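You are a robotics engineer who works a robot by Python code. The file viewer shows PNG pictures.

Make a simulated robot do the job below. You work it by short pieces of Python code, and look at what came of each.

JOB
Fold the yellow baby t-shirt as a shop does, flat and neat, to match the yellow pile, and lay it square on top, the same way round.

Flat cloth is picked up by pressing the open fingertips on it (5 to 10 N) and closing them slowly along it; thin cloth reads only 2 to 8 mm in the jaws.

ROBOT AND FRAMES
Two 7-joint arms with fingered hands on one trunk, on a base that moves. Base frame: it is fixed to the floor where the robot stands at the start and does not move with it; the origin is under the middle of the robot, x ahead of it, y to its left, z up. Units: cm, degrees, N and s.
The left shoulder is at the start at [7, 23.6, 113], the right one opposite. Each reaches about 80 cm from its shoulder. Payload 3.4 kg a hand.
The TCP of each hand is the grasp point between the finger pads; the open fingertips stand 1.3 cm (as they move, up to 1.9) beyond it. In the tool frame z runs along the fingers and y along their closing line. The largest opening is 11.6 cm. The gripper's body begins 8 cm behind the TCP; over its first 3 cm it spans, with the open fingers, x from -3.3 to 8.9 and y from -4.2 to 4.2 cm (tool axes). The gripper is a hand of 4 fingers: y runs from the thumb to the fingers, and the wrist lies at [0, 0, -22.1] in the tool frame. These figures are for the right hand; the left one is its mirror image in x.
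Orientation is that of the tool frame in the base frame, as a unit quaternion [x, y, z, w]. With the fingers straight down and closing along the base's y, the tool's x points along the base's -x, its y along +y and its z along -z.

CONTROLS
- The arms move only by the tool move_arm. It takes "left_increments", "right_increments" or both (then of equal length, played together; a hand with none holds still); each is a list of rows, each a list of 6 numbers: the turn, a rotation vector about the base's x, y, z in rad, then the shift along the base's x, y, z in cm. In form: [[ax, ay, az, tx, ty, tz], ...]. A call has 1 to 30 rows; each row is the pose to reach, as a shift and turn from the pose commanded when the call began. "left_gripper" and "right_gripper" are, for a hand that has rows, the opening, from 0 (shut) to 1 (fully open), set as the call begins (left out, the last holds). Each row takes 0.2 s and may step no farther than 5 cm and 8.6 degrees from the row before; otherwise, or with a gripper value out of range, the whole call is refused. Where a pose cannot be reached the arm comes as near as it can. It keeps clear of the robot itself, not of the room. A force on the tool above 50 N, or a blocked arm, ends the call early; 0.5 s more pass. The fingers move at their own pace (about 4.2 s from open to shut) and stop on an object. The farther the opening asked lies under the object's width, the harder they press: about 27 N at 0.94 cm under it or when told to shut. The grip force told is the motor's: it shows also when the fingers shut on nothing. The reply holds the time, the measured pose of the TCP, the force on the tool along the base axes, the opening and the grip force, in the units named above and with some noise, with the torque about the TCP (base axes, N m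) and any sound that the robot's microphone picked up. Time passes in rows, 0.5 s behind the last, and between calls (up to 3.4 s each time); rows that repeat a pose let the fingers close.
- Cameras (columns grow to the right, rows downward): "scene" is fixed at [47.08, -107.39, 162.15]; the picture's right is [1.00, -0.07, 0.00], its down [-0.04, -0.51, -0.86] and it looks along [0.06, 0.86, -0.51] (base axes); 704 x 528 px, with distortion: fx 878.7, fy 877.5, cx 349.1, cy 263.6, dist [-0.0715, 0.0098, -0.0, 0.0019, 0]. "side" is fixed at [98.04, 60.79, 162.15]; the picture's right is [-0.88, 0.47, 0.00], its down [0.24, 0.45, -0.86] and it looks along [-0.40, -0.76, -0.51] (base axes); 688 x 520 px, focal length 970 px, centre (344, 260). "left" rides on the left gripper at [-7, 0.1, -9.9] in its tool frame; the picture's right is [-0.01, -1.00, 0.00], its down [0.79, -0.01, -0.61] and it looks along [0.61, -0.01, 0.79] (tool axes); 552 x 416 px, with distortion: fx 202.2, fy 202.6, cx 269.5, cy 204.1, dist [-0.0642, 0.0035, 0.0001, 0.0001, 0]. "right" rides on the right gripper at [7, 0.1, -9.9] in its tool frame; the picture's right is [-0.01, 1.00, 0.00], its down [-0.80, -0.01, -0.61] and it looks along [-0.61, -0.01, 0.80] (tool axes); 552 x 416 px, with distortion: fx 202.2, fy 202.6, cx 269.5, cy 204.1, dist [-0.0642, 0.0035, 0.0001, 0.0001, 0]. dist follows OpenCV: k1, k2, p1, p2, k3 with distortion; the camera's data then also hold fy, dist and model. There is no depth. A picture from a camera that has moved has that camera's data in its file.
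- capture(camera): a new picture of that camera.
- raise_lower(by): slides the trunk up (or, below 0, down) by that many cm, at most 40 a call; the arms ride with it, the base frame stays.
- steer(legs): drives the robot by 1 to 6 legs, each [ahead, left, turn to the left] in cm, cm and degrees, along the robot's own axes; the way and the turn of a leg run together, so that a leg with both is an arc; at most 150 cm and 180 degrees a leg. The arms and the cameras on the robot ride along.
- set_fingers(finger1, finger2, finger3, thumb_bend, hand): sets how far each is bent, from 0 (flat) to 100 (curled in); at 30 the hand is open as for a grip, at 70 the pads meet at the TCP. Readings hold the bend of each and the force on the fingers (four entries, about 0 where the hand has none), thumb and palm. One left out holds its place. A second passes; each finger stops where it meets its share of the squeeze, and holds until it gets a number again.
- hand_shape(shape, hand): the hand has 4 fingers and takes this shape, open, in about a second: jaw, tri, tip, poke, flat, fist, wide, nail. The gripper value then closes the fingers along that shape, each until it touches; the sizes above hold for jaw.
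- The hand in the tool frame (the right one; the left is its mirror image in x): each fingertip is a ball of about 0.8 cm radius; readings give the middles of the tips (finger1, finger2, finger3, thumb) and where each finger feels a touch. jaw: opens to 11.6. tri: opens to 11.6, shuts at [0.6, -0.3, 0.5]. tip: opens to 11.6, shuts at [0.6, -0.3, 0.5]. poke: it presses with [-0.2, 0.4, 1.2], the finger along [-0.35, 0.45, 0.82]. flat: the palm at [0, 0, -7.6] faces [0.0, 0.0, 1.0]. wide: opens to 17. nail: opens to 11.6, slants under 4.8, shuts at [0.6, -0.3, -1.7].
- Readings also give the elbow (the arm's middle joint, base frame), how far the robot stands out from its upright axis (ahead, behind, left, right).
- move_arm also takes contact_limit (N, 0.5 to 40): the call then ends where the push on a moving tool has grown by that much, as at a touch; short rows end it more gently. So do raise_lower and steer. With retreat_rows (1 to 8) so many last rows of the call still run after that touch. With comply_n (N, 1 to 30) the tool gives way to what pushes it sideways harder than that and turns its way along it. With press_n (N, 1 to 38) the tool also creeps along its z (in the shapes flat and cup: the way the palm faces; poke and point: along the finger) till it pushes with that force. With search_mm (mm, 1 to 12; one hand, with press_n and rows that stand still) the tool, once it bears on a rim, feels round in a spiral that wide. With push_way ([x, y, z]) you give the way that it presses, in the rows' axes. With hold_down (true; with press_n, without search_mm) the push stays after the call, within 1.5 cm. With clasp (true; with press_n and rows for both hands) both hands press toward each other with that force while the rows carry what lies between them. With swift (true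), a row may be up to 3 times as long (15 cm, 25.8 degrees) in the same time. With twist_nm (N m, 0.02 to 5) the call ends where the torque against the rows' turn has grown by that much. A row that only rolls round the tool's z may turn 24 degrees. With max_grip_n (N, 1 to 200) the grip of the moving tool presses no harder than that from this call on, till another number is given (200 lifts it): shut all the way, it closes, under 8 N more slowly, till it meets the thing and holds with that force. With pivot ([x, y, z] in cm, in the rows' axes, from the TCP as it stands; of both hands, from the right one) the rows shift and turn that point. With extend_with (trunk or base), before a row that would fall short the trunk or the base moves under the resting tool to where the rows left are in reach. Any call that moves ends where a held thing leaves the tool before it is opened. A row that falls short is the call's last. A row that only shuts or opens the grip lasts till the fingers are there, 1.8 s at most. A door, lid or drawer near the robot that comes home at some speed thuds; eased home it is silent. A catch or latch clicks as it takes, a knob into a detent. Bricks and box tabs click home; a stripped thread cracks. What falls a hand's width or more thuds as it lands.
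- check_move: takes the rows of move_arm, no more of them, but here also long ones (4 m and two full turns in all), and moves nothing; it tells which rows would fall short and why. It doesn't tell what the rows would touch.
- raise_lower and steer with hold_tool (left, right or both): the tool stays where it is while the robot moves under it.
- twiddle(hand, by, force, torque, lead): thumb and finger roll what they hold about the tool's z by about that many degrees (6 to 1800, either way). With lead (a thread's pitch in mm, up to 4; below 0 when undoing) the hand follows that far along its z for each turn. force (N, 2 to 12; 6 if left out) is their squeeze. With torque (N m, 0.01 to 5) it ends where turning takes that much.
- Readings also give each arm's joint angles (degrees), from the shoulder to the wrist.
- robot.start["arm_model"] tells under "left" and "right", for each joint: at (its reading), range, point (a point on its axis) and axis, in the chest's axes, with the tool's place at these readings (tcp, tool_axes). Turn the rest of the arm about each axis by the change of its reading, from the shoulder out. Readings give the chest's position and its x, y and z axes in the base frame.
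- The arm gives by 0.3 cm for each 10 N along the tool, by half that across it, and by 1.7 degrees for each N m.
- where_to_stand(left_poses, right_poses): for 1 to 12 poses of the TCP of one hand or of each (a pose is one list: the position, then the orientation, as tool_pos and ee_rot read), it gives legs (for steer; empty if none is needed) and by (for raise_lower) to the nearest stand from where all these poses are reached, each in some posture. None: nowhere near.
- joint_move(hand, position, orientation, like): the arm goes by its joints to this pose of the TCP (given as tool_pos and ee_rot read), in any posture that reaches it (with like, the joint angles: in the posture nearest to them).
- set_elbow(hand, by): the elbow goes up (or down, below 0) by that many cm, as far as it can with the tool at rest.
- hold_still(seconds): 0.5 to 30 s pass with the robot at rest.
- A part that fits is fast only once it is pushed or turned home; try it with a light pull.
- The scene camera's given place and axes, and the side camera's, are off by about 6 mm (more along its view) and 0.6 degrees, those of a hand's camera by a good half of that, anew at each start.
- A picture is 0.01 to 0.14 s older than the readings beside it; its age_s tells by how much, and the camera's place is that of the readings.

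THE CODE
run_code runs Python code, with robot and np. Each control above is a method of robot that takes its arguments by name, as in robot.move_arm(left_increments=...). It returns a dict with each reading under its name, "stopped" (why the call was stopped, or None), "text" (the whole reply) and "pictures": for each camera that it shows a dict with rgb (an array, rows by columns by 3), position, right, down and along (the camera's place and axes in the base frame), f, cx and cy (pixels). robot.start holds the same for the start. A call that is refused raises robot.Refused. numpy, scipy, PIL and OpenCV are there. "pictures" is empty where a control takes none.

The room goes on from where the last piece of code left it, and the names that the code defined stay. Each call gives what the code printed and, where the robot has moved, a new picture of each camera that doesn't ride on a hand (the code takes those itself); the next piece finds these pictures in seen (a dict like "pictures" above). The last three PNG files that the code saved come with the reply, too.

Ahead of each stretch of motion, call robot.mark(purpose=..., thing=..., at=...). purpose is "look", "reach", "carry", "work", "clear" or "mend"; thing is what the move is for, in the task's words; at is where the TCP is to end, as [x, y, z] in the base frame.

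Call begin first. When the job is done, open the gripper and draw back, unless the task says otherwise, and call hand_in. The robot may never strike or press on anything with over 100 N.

Request:
begin()

```text
The code runs in /workdir/runs/start0.
clock: 0.0
left_tool_pos: [51.06, 0.76, 119.78]
left_ee_rot: [0.0, 1.0, -0.001, 0.0]
left_force: [0.0, 0.0, 0.0]
left_moment: [0.0, 0.0, 0.0]
left_width: 11.59
left_finger_force: 0.1
left_shape: jaw
left_bend: [30.0, 30.0, 30.0, 30.0]
left_finger forces: [0.1, 0.0, 0.1, 0.0, 0.1, 0.0]
left_fingertips: [[-1.85, 6.6, 0.51], [1.87, 6.59, 0.52], [1.86, -6.6, 0.52], [-1.9, -6.6, 0.56]]
left_joint angles: [136.0, -12.5, -135.5, 30.4, -23.2, 107.3, -56.1]
left_elbow: [26.7, 15.8, 130.4]
right_tool_pos: [37.45, -31.94, 117.89]
right_ee_rot: [0.0, 1.0, 0.0, -0.001]
right_force: [0.0, 0.0, 0.0]
right_moment: [0.0, 0.0, 0.0]
right_width: 11.59
right_finger_force: 0.0
right_shape: jaw
right_bend: [30.0, 30.0, 30.0, 30.0]
right_finger forces: [0.1, 0.1, 0.1, 0.0, 0.1, 0.0]
right_fingertips: [[1.96, 6.68, 0.47], [-1.89, 6.61, 0.5], [-1.9, -6.59, 0.56], [1.96, -6.58, 0.51]]
right_joint angles: [0.1, 134.2, 24.5, 100.3, -41.4, 99.9, 114.8]
right_elbow: [9.6, -42.4, 132.9]
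trunk travel left (down, up): [-63.6, 30.4]
robot x, y, heading: [0.36, 0.39, 0.0]
stands out: [60.0, 26.0, 30.0, 50.0]
chest position: [0.26, -0.15, 112.95]
chest axes: [[1.0, 0.0, -0.0023], [0.0, 1.0, 0.0014], [0.0023, -0.0014, 1.0]]
at 0 s; pictures: scene, side
```

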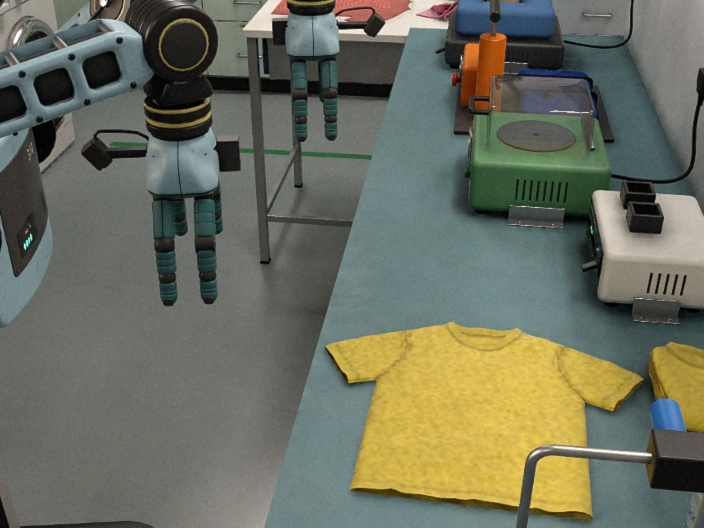

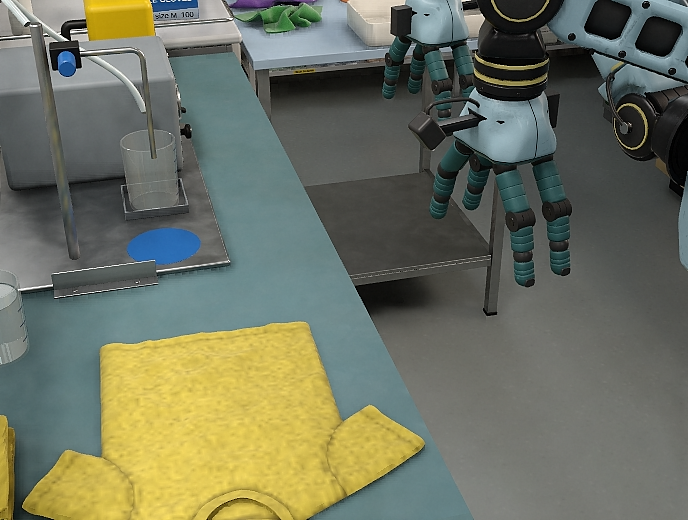

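```python
import numpy as np, cv2, json
from PIL import Image
print(robot.start.keys())
print(robot.start['arm_model'])
P={}
for c in ['scene','side','left','right']:
    r=robot.capture(camera=c)
    p=r['pictures'][c]
    P[c]=p
    print(c,{k:v for k,v in p.items() if k!='rgb'})
def save(name,rgb,s=2):
    im=Image.fromarray(np.asarray(rgb).astype(np.uint8))
    im=im.resize((int(im.width*s),int(im.height*s)),Image.LANCZOS)
    im.save(name)
save('left0.png',P['left']['rgb'])
save('right0.png',P['right']['rgb'])
save('scene0.png',P['scene']['rgb'])
```

```text
dict_keys(['stopped', 'text', 'clock', 'left_tool_pos', 'left_ee_rot', 'left_force', 'left_moment', 'left_width', 'left_finger_force', 'left_shape', 'left_bend', 'left_finger forces', 'left_fingertips', 'left_joint angles', 'left_elbow', 'right_tool_pos', 'right_ee_rot', 'right_force', 'right_moment', 'right_width', 'right_finger_force', 'right_shape', 'right_bend', 'right_finger forces', 'right_fingertips', 'right_joint angles', 'right_elbow', 'trunk travel left (down, up)', 'robot x, y, heading', 'stands out', 'chest position', 'chest axes', 'pictures', 'arm_model'])
{'left': {'at': [135.98, -12.45, -135.53, 30.39, -23.16, 107.27, -56.07], 'range': [[-66.0, 170.0], [-23.0, 147.0], [-147.0, 147.0], [2.0, 144.0], [-164.0, 164.0], [-115.0, 115.0], [-172.0, 172.0]], 'point': [[6.74, 17.07, 0.0], [6.74, 23.76, -0.01], [12.29, 22.0, 5.77], [26.42, 15.93, 17.52], [34.07, 12.15, 22.97], [50.4, 1.18, 29.21], [50.43, 1.15, 23.71]], 'axis': [[0.0, -1.0, 0.0014], [-0.7208, 0.001, 0.6932], [-0.6769, 0.2147, -0.7041], [0.6116, 0.6964, -0.3756], [-0.7911, 0.5316, -0.3025], [0.558, 0.8299, -0.0008], [-0.0045, 0.004, 1.0]], 'slides': [False, False, False, False, False, False, False], 'tcp': [50.5, 1.09, 7.07], 'tool_axes': [[-1.0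, -0.0002, -0.0045], [-0.0002, 1.0, -0.004], [0.0045, -0.004, -1.0]]}, 'right': {'at': [0.14, 134.16, 24.52, 100.28, -41.45, 99.86, 114.78], 'range': [[-66.0, 170.0], [-23.0, 147.0], [-147.0, 147.0], [2.0, 144.0], [-164.0, 164.0], [-115.0, 115.0], [-172.0, 172.0]], 'point': [[6.74, -16.76, 0.05], [6.74, -23.45, 0.06], [6.71, -29.33, 5.78], [9.25, -42.22, 20.0], [18.39, -40.08, 23.8], [36.85, -31.56, 27.35], [36.86, -31.58, 21.85]], 'axis': [[0.0, -1.0, 0.0014], [-1.0, 0.0, -0.0048], [-0.0033, -0.7164, 0.6977], [-0.418, 0.6348, 0.6498], [0.8944, 0.4127, 0.1722], [-0.4185, 0.9082, -0.0029], [0.0021, -0.0023, -1.0]], 'slides': [False, False, False, False, False, False, False], 'tcp': [36.9, -31.61, 5.21], 'tool_axes': [[-1.0, 0.0007, -0.0021], [0.0007, 1.0, -0.0023], [0.0021, -0.0023, -1.0]]}}
scene {'position': array([  47.08, -107.39,  162.15]), 'right': array([ 0.9972, -0.0747,  0.    ]), 'down': array([-0.0381, -0.5086, -0.8602]), 'along': array([ 0.0642,  0.8577, -0.51  ]), 'f': 878.7, 'cx': 349.1, 'cy': 263.6, 'fy': 877.5, 'dist': array([-0.0715,  0.0098, -0.    ,  0.0019,  0.    ]), 'model': 'radial', 'age_s': 0.03}
side {'position': array([ 98.04,  60.79, 162.15]), 'right': array([-0.8822,  0.4709,  0.    ]), 'down': array([ 0.2424,  0.4541, -0.8574]), 'along': array([-0.4037, -0.7564, -0.5147]), 'f': 970.3, 'cx': 344.0, 'cy': 260.0, 'age_s': 0.045}
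left {'position': array([ 58.  ,   0.8 , 129.73]), 'right': array([ 8.8e-03, -1.0e+00,  9.0e-04]), 'down': array([-0.7948, -0.0065,  0.6068]), 'along': array([-0.6068, -0.006 , -0.7949]), 'f': 202.2, 'cx': 269.5, 'cy': 204.1, 'fy': 202.6, 'dist': array([-0.0642,  0.0035,  0.0001,  0.0001,  0.    ]), 'model': 'radial', 'age_s': 0.045}
right {'position': array([ 30.59, -31.93, 127.88]), 'right': array([1.02e-02, 1.00e+00, 8.00e-04]), 'down': array([ 0.7963, -0.0086,  0.6048]), 'along': array([ 0.6048, -0.0054, -0.7964]), 'f': 202.2, 'cx': 269.5, 'cy': 204.1, 'fy': 202.6, 'dist': array([-0.0642,  0.0035,  0.0001,  0.0001,  0.    ]), 'model': 'radial', 'age_s': 0.024}
at 0 s; pictures: left0.png, right0.png, scene0.png
```

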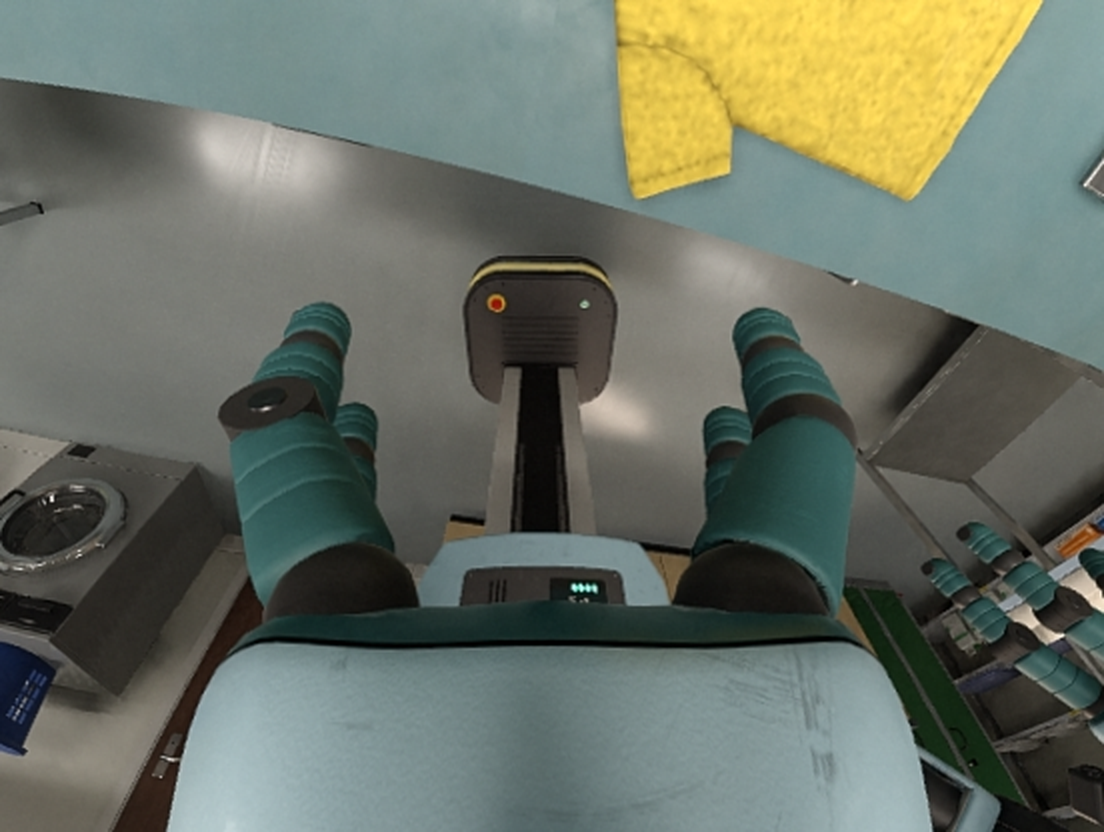

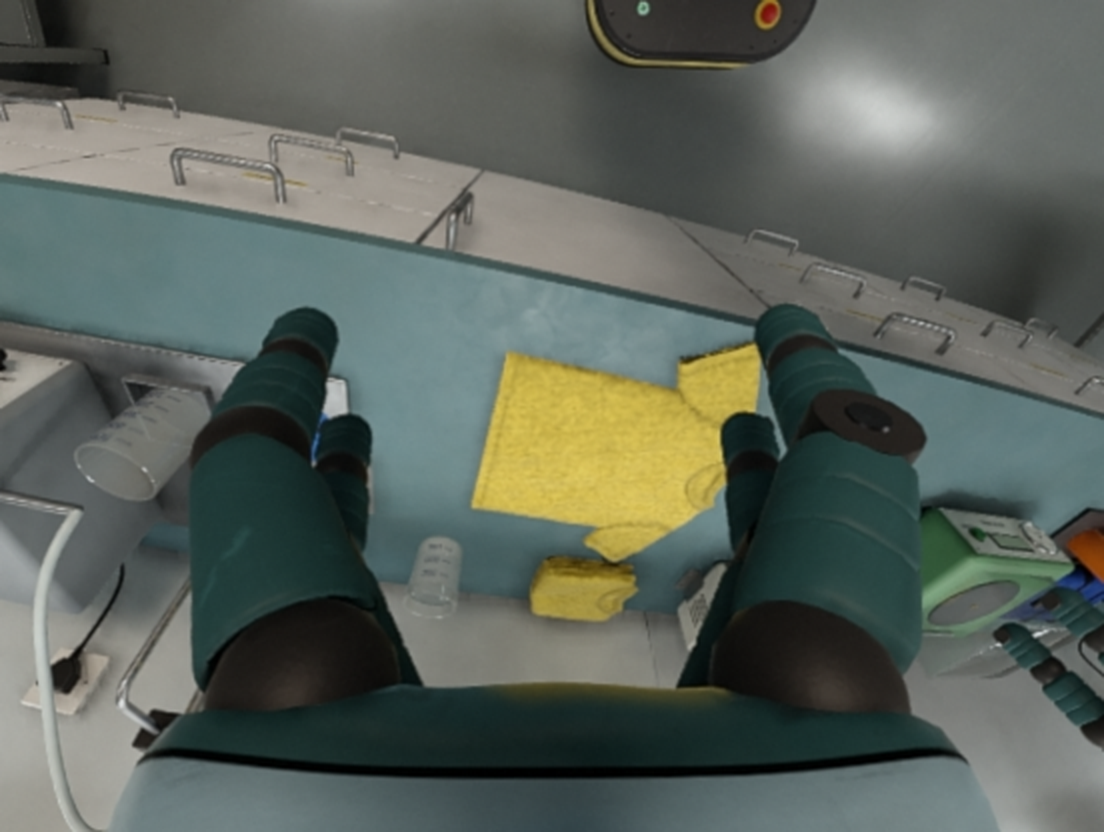

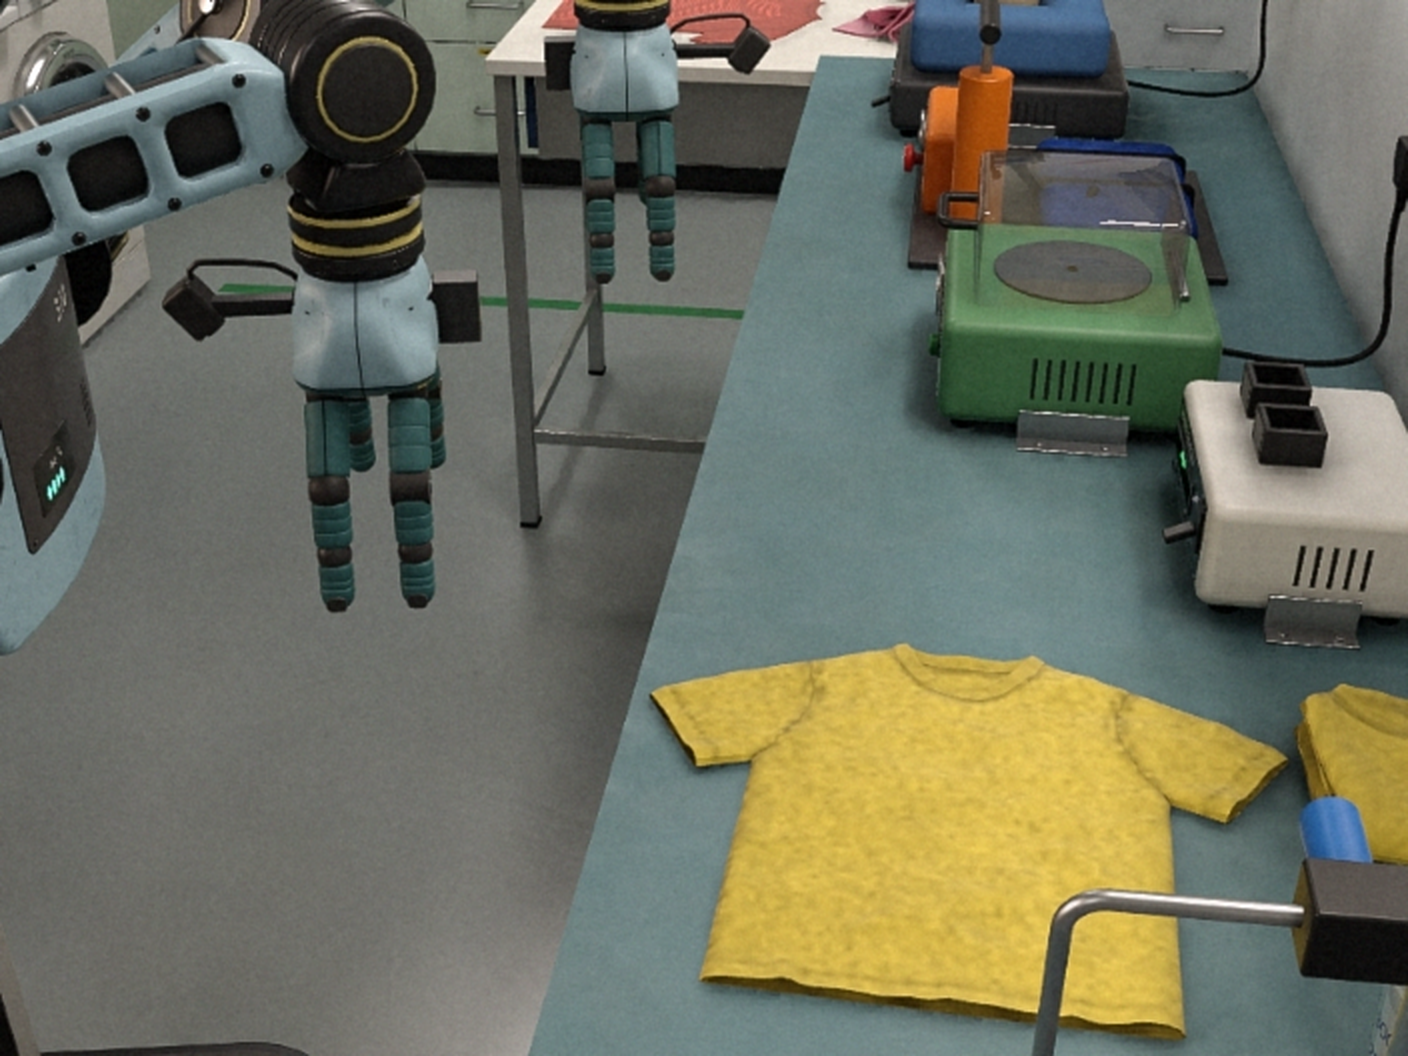

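```python
def crop(name,rgb,box,s=4):
    im=Image.fromarray(np.asarray(rgb).astype(np.uint8)).crop(box)
    im=im.resize((int(im.width*s),int(im.height*s)),Image.LANCZOS)
    im.save(name)
def avg(c,n=6):
    acc=[];p=None
    for i in range(n):
        p=robot.capture(camera=c)['pictures'][c]; acc.append(p['rgb'].astype(float))
    p=dict(p); p['rgb']=np.mean(acc,0); return p
for c in P: P[c]=avg(c)
crop('a.png',P['right']['rgb'],(200,150,400,330),7)
save('side0.png',P['side']['rgb'])
crop('b.png',P['scene']['rgb'],(304,280,704,528),3.5)
```

```text
at 0 s; pictures: a.png, side0.png, b.png
```

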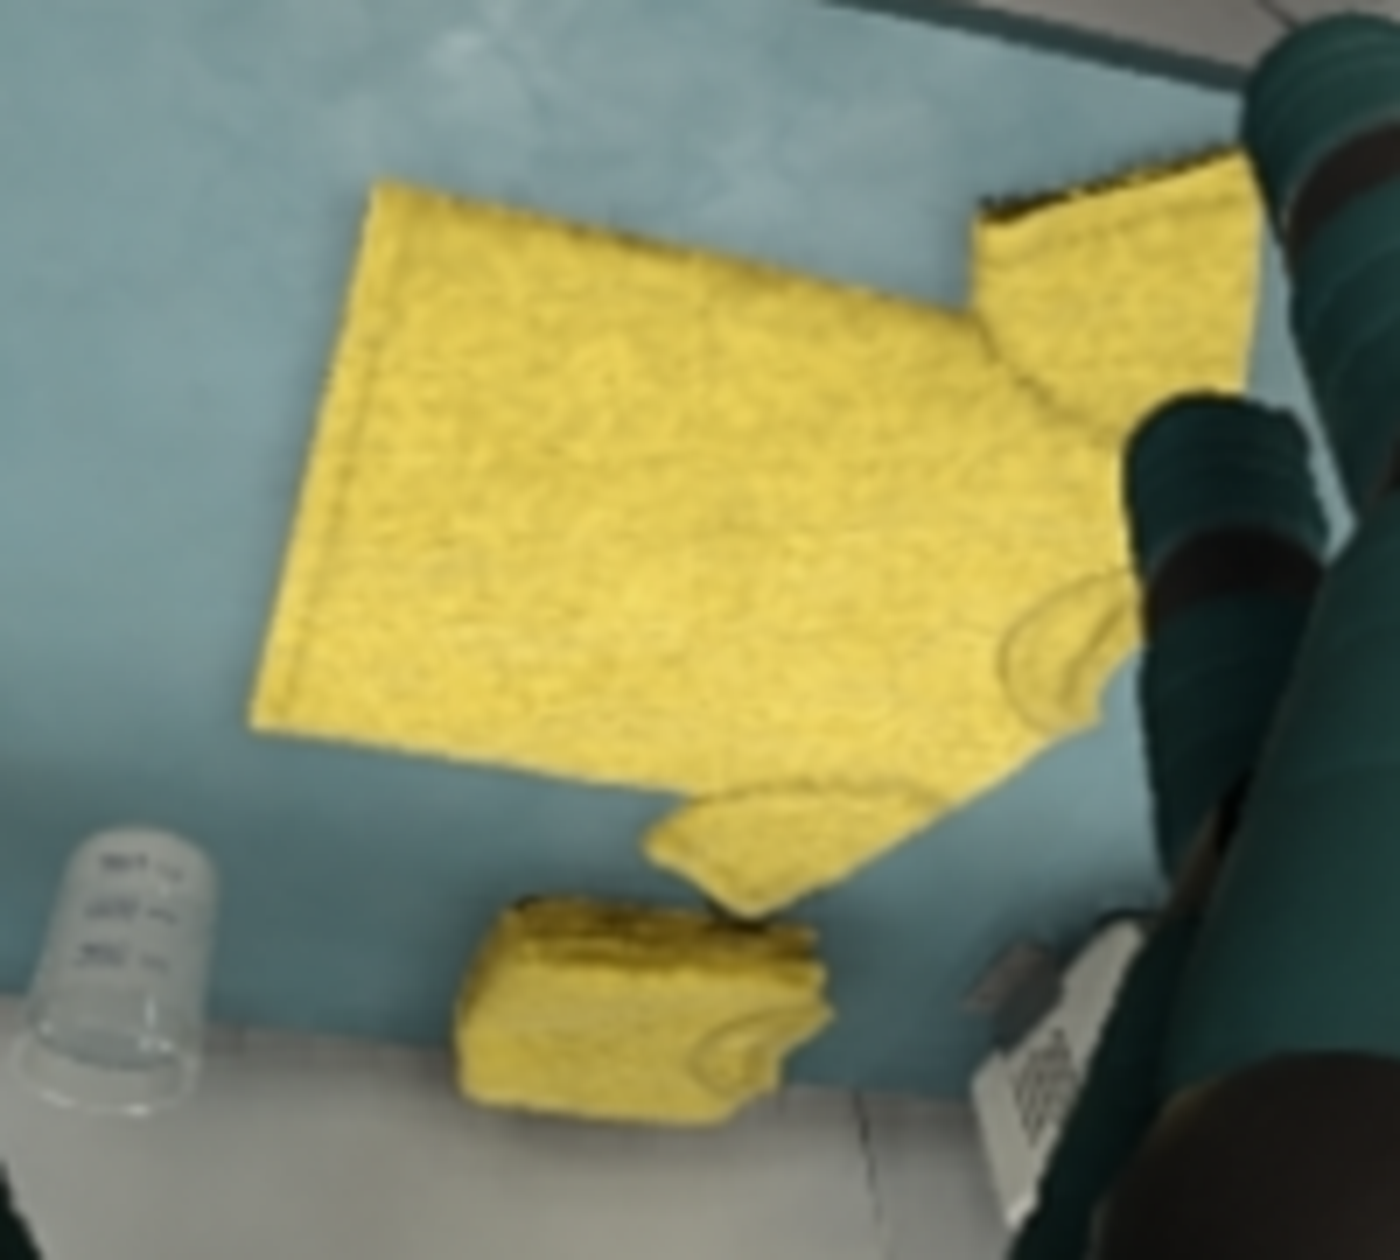

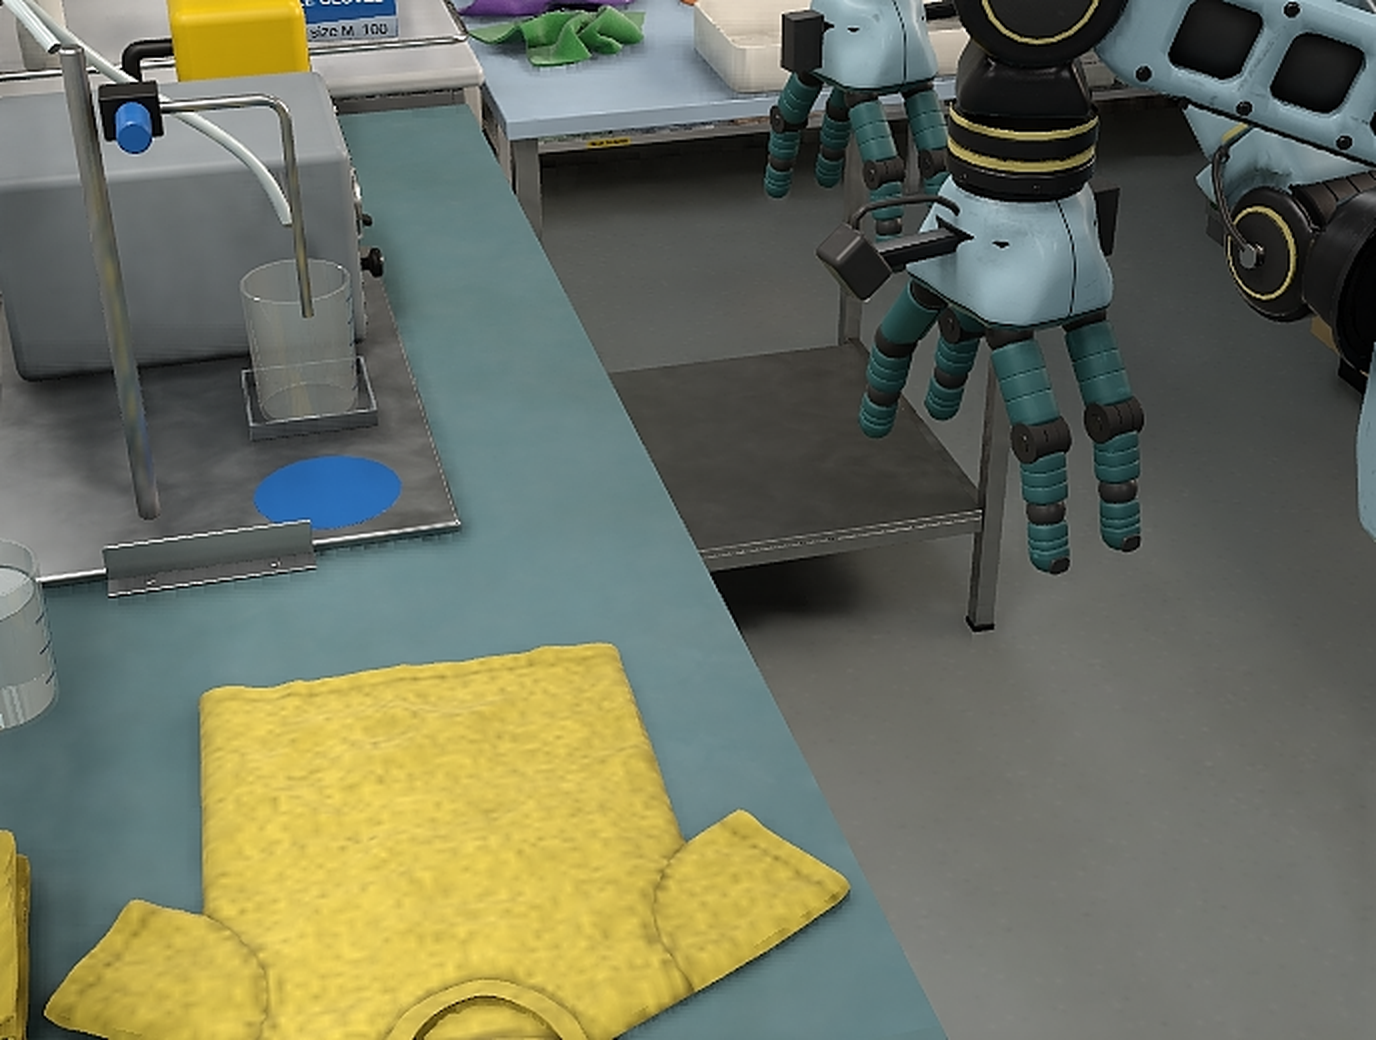

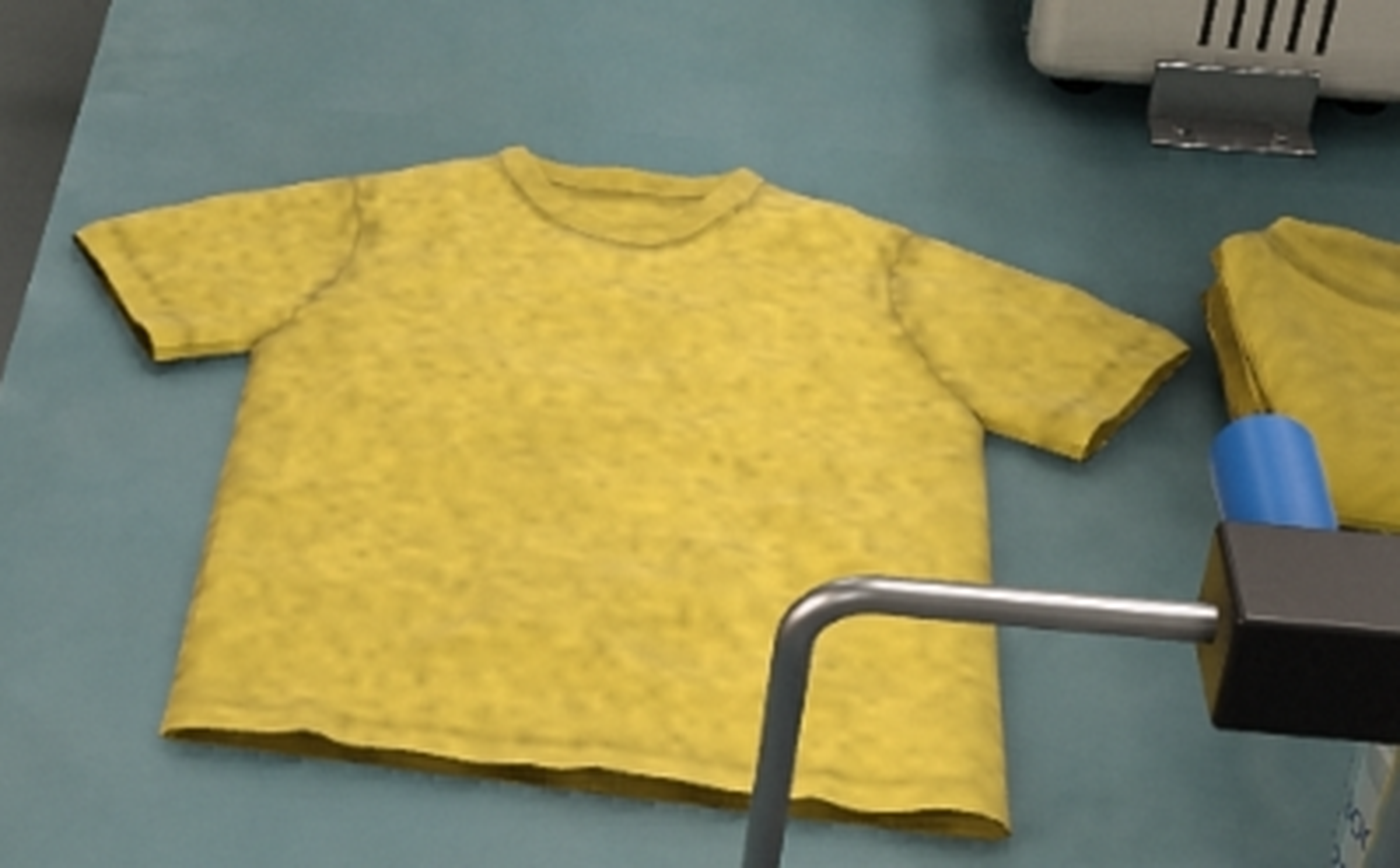

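```python
def Kd(p):
    K=np.array([[p['f'],0,p['cx']],[0,p.get('fy',p['f']),p['cy']],[0,0,1.]])
    d=np.array(p.get('dist',np.zeros(5)),float)
    return K,d
def Rm(p): 
    R=np.array([p['right'],p['down'],p['along']],float)
    u,s,vt=np.linalg.svd(R); return u@vt
def ray(p,uv):
    K,d=Kd(p)
    x=cv2.undistortPointsIter(np.array([[uv]],float),K,d,None,None,(3,50,1e-9))[0,0]
    v=Rm(p).T@np.array([x[0],x[1],1.]); return np.array(p['position'],float),v/np.linalg.norm(v)
def proj(p,X):
    K,d=Kd(p); X=np.asarray(X,float).reshape(-1,3)
    Y=(X-np.array(p['position']))@Rm(p).T
    x=Y[:,0]/Y[:,2]; y=Y[:,1]/Y[:,2]; r2=x*x+y*y
    k=1+d[0]*r2+d[1]*r2*r2+d[4]*r2**3
    xd=x*k+2*d[2]*x*y+d[3]*(r2+2*x*x); yd=y*k+d[2]*(r2+2*y*y)+2*d[3]*x*y
    o=np.stack([K[0,0]*xd+K[0,2],K[1,1]*yd+K[1,2]],1)
    o[(Y[:,2]<=0)|(r2>5.5)]=-1000
    return o
def onz(p,uv,z):
    o,v=ray(p,uv); return o+v*(z-o[2])/v[2]
def tri(obs):
    A=np.zeros((3,3));b=np.zeros(3);rs=[]
    for p,uv in obs:
        o,v=ray(p,uv);M=np.eye(3)-np.outer(v,v);A+=M;b+=M@o;rs.append((o,M))
    X=np.linalg.solve(A,b); return X,[round(float(np.linalg.norm(M@(X-o))),2) for o,M in rs]
np.set_printoptions(precision=2,suppress=True,linewidth=160)
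S=lambda x,y:(304+x/3.5-.5,280+y/3.5-.5)
D=lambda x,y:(x/2-.5,y/2-.5)
Rr=lambda x,y:(200+x/7-.5,150+y/7-.5)
pts={'hemN':dict(scene=S(162,735),side=D(615,645),right=Rr(376,180),left=D(910,200)),
'hemF':dict(scene=S(1010,833),side=D(201,692),right=Rr(250,727)),
'slvNtop':dict(scene=S(74,234),side=D(850,886),left=D(638,198)),
'slvNbot':dict(scene=S(155,360),side=D(742,811),left=D(731,174),right=Rr(978,208)),
'pitN':dict(scene=S(250,352),side=D(684,842),left=D(735,125),right=Rr(975,316)),
'slvFtop':dict(scene=S(1190,350),side=D(45,1014),right=Rr(750,918)),
'slvFbot':dict(scene=S(1083,460),side=D(133,901),right=Rr(642,846)),
'pitF':dict(scene=S(985,430),side=D(204,915),right=Rr(690,795)),
'neck':dict(scene=S(640,246),side=D(485,979),right=Rr(998,665)),
}
for k,v in pts.items():
    print(k,*tri([(P[c],uv) for c,uv in v.items()]), tri([(P[c],v[c]) for c in ['scene','side']]))
```

```text
hemN [ 52.42 -35.24  88.9 ] [0.37, 0.11, 0.47, 0.19] (array([ 52.55, -34.9 ,  89.04]), [0.03, 0.03])
hemF [ 78.29 -42.22  89.49] [0.47, 0.15, 0.43] (array([ 78.47, -41.84,  89.64]), [0.16, 0.16])
slvNtop [51.32 -7.82 89.31] [0.34, 0.38, 0.45] (array([51.3 , -7.39, 89.23]), [0.19, 0.19])
slvNbot [ 53.58 -16.25  89.19] [0.48, 0.26, 0.19, 0.46] (array([ 53.73, -15.72,  89.36]), [0.03, 0.03])
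pitN [ 57.52 -15.65  89.03] [0.36, 0.34, 0.19, 0.23] (array([ 57.61, -15.21,  89.03]), [0.18, 0.18])
slvFtop [ 93.05 -19.11  89.27] [0.62, 0.4, 0.7] (array([ 93.14, -18.35,  89.44]), [0.0, 0.0])
slvFbot [ 86.83 -25.01  89.43] [0.49, 0.26, 0.5] (array([ 86.95, -24.46,  89.58]), [0.1, 0.1])
pitF [ 83.75 -22.8   88.99] [0.66, 0.36, 0.69] (array([ 83.91, -22.05,  89.2 ]), [0.07, 0.07])
neck [ 73.12 -11.01  89.8 ] [0.36, 1.28, 1.18] (array([ 72.94, -10.05,  89.6 ]), [0.59, 0.59])
at 0 s; pictures: none, as the robot has not moved
```

```python
def ortho(p,z,xr=(40,120),yr=(-60,15),s=14,grid=5,name=None,marks=None):
    # picture: up = +y, right = +x
    xs=np.arange(xr[0],xr[1],1/s); ys=np.arange(yr[1],yr[0],-1/s)
    X,Y=np.meshgrid(xs,ys); W=np.stack([X,Y,np.full_like(X,z)],-1)
    uv=proj(p,W).reshape(X.shape+(2,)).astype(np.float32)
    im=cv2.remap(np.asarray(p['rgb']).astype(np.uint8),uv[...,0],uv[...,1],cv2.INTER_CUBIC)
    im=np.ascontiguousarray(im)
    if grid:
        ov=im.copy()
        for x in range(int(np.ceil(xr[0]/grid)*grid),int(xr[1])+1,grid):
            u=int(round((x-xr[0])*s)); cv2.line(ov,(u,0),(u,im.shape[0]),(255,255,255),1); cv2.putText(im,str(x),(u+2,12),0,0.45,(255,0,0),1);cv2.putText(ov,str(x),(u+2,12),0,0.45,(255,0,0),1)
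        for y in range(int(np.ceil(yr[0]/grid)*grid),int(yr[1])+1,grid):
            v=int(round((yr[1]-y)*s)); cv2.line(ov,(0,v),(im.shape[1],v),(255,255,255),1); cv2.putText(im,str(y),(2,v-2),0,0.45,(255,0,0),1);cv2.putText(ov,str(y),(2,v-2),0,0.45,(255,0,0),1)
        im=cv2.addWeighted(im,0.7,ov,0.3,0)
    if name: Image.fromarray(im).save(name)
    return im
ortho(P['scene'],89.2,name='a.png');ortho(P['side'],89.2,name='b.png');ortho(P['right'],89.2,name='c.png');
```

```text
at 0 s; pictures: a.png, b.png, c.png
```

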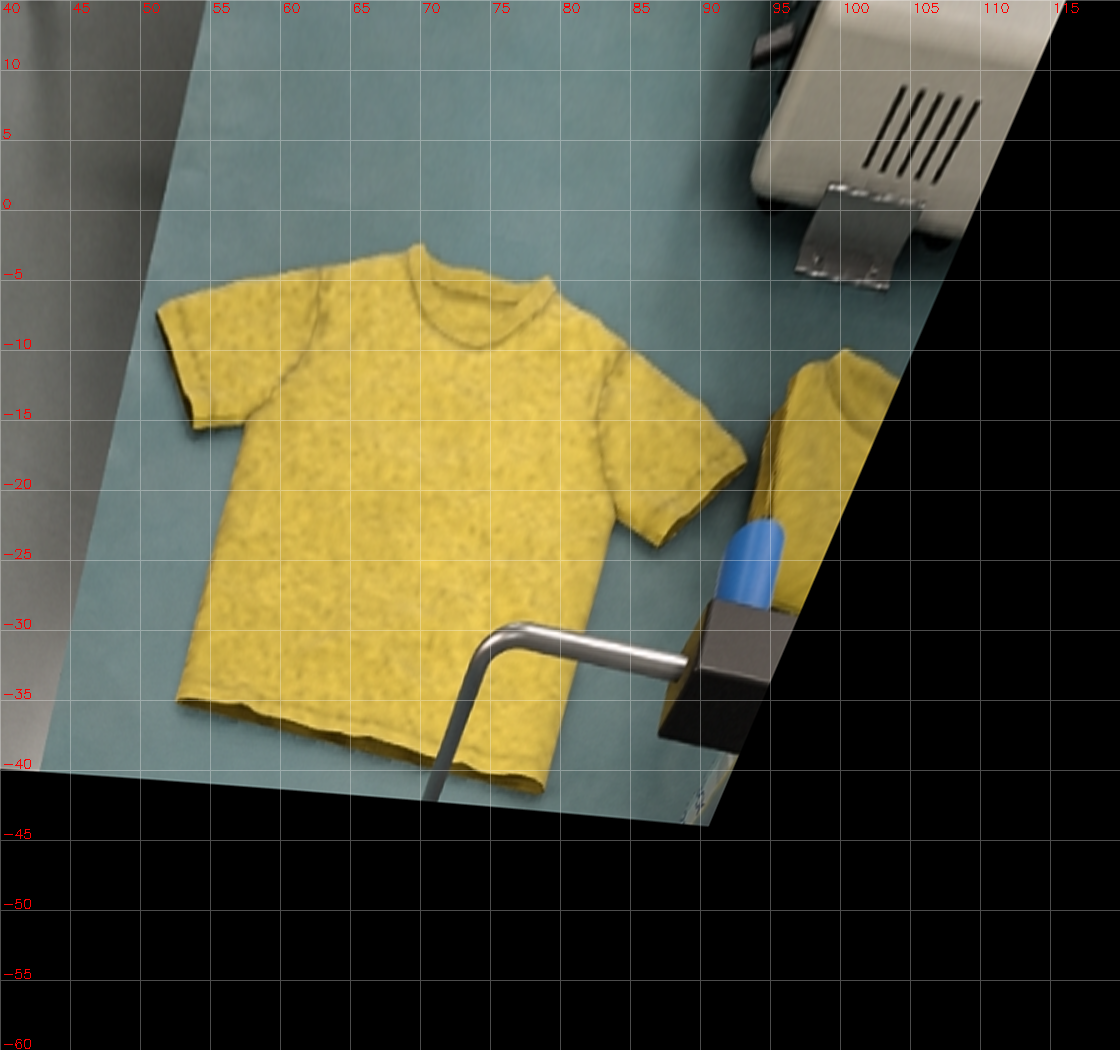

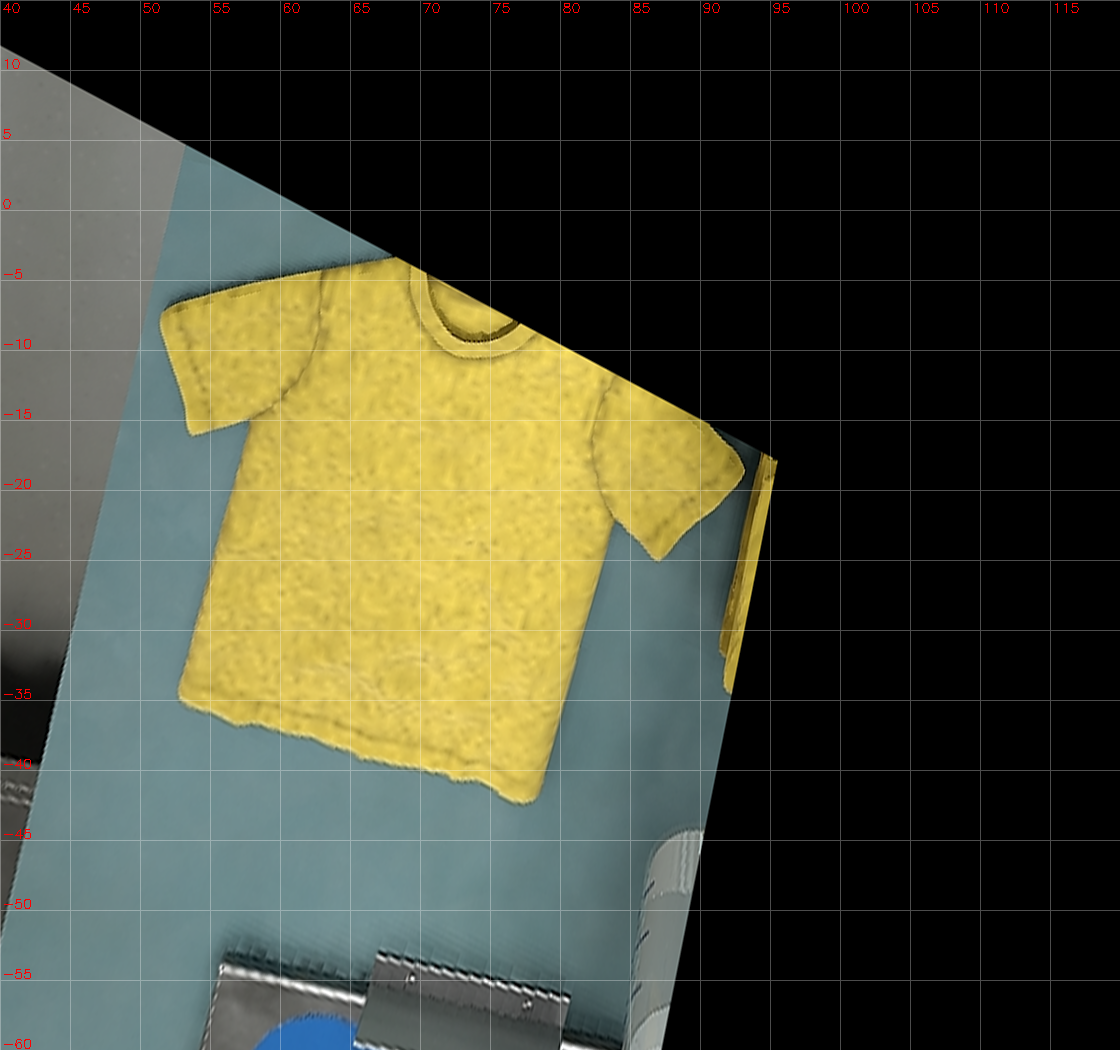

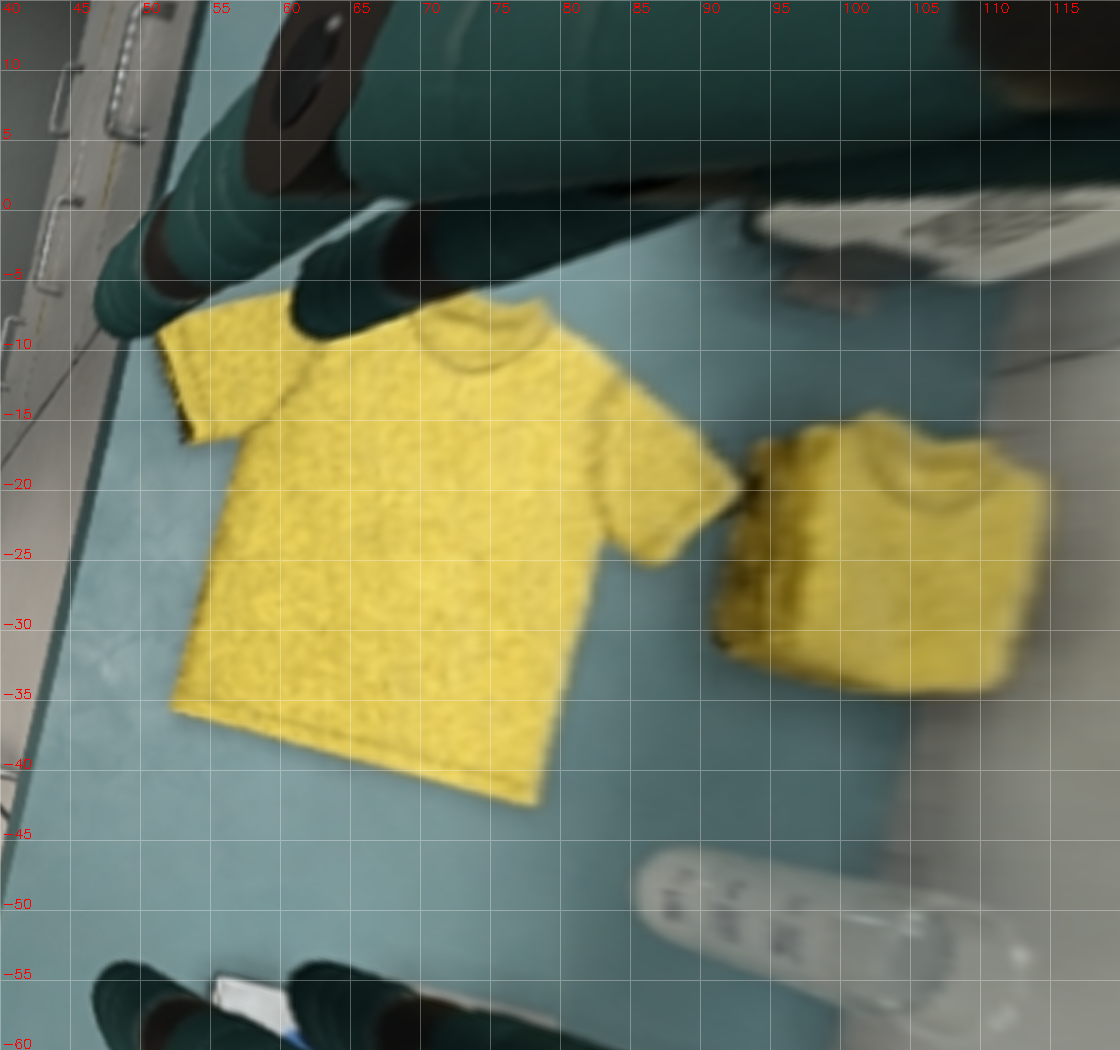

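```python
import time
# counter edge
for c,uvs in [('scene',[D(820,58),D(700,445),D(620,740),D(530,1050)]),('side',[D(465,105),D(610,375),D(745,640),D(945,1035)])]:
    for uv in uvs: print(c,onz(P[c],uv,88.5))
# floor line of cabinet in right cam
for uv in [D(100,97),D(300,130),D(485,172),D(665,212),D(900,275)]:
    print('floor',onz(P['right'],uv,0),onz(P['right'],uv,10))
for z in [10,15,20,25,30]:
    print(z,'base R',onz(P['right'],D(690,68),z),'L',onz(P['left'],D(540,257),z),onz(P['left'],D(465,310),z),onz(P['left'],D(616,310),z))
crop('a.png',P['right']['rgb'],(150,0,552,200),3.5)
crop('b.png',P['left']['rgb'],(200,100,340,240),7)
crop('c.png',P['scene']['rgb'],(604,310,704,450),8)
```

```text
scene [ 84.98 154.44  88.5 ]
scene [57.52 31.02 88.5 ]
scene [ 48.83 -11.46  88.5 ]
scene [ 42.85 -39.01  88.5 ]
side [  19.29 -141.31   88.5 ]
side [ 34.89 -71.67  88.5 ]
side [ 44.25 -32.03  88.5 ]
side [52.78  3.8  88.5 ]
floor [  19.52 -151.91    0.  ] [  20.39 -142.53   10.  ]
floor [ 32.29 -96.81   0.  ] [ 32.16 -91.74  10.  ]
floor [ 44.46 -47.34   0.  ] [ 43.37 -46.13  10.  ]
floor [55.27  4.76  0.  ] [53.34  1.89 10.  ]
floor [72.81 88.01  0.  ] [69.51 78.63 10.  ]
10 base R [21.48  2.98 10.  ] L [22.32  0.38 10.  ] [ 5.69 23.89 10.  ] [  6.1  -23.74  10.  ]
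15 base R [21.87  1.5  15.  ] L [23.81  0.4  15.  ] [ 7.88 22.93 15.  ] [  8.26 -22.71  15.  ]
20 base R [22.26  0.02 20.  ] L [25.3   0.42 20.  ] [10.06 21.97 20.  ] [ 10.43 -21.69  20.  ]
25 base R [22.64 -1.46 25.  ] L [26.79  0.44 25.  ] [12.25 21.   25.  ] [ 12.6  -20.67  25.  ]
30 base R [23.03 -2.94 30.  ] L [28.28  0.45 30.  ] [14.43 20.04 30.  ] [ 14.77 -19.64  30.  ]
at 0 s; pictures: a.png, b.png, c.png
```

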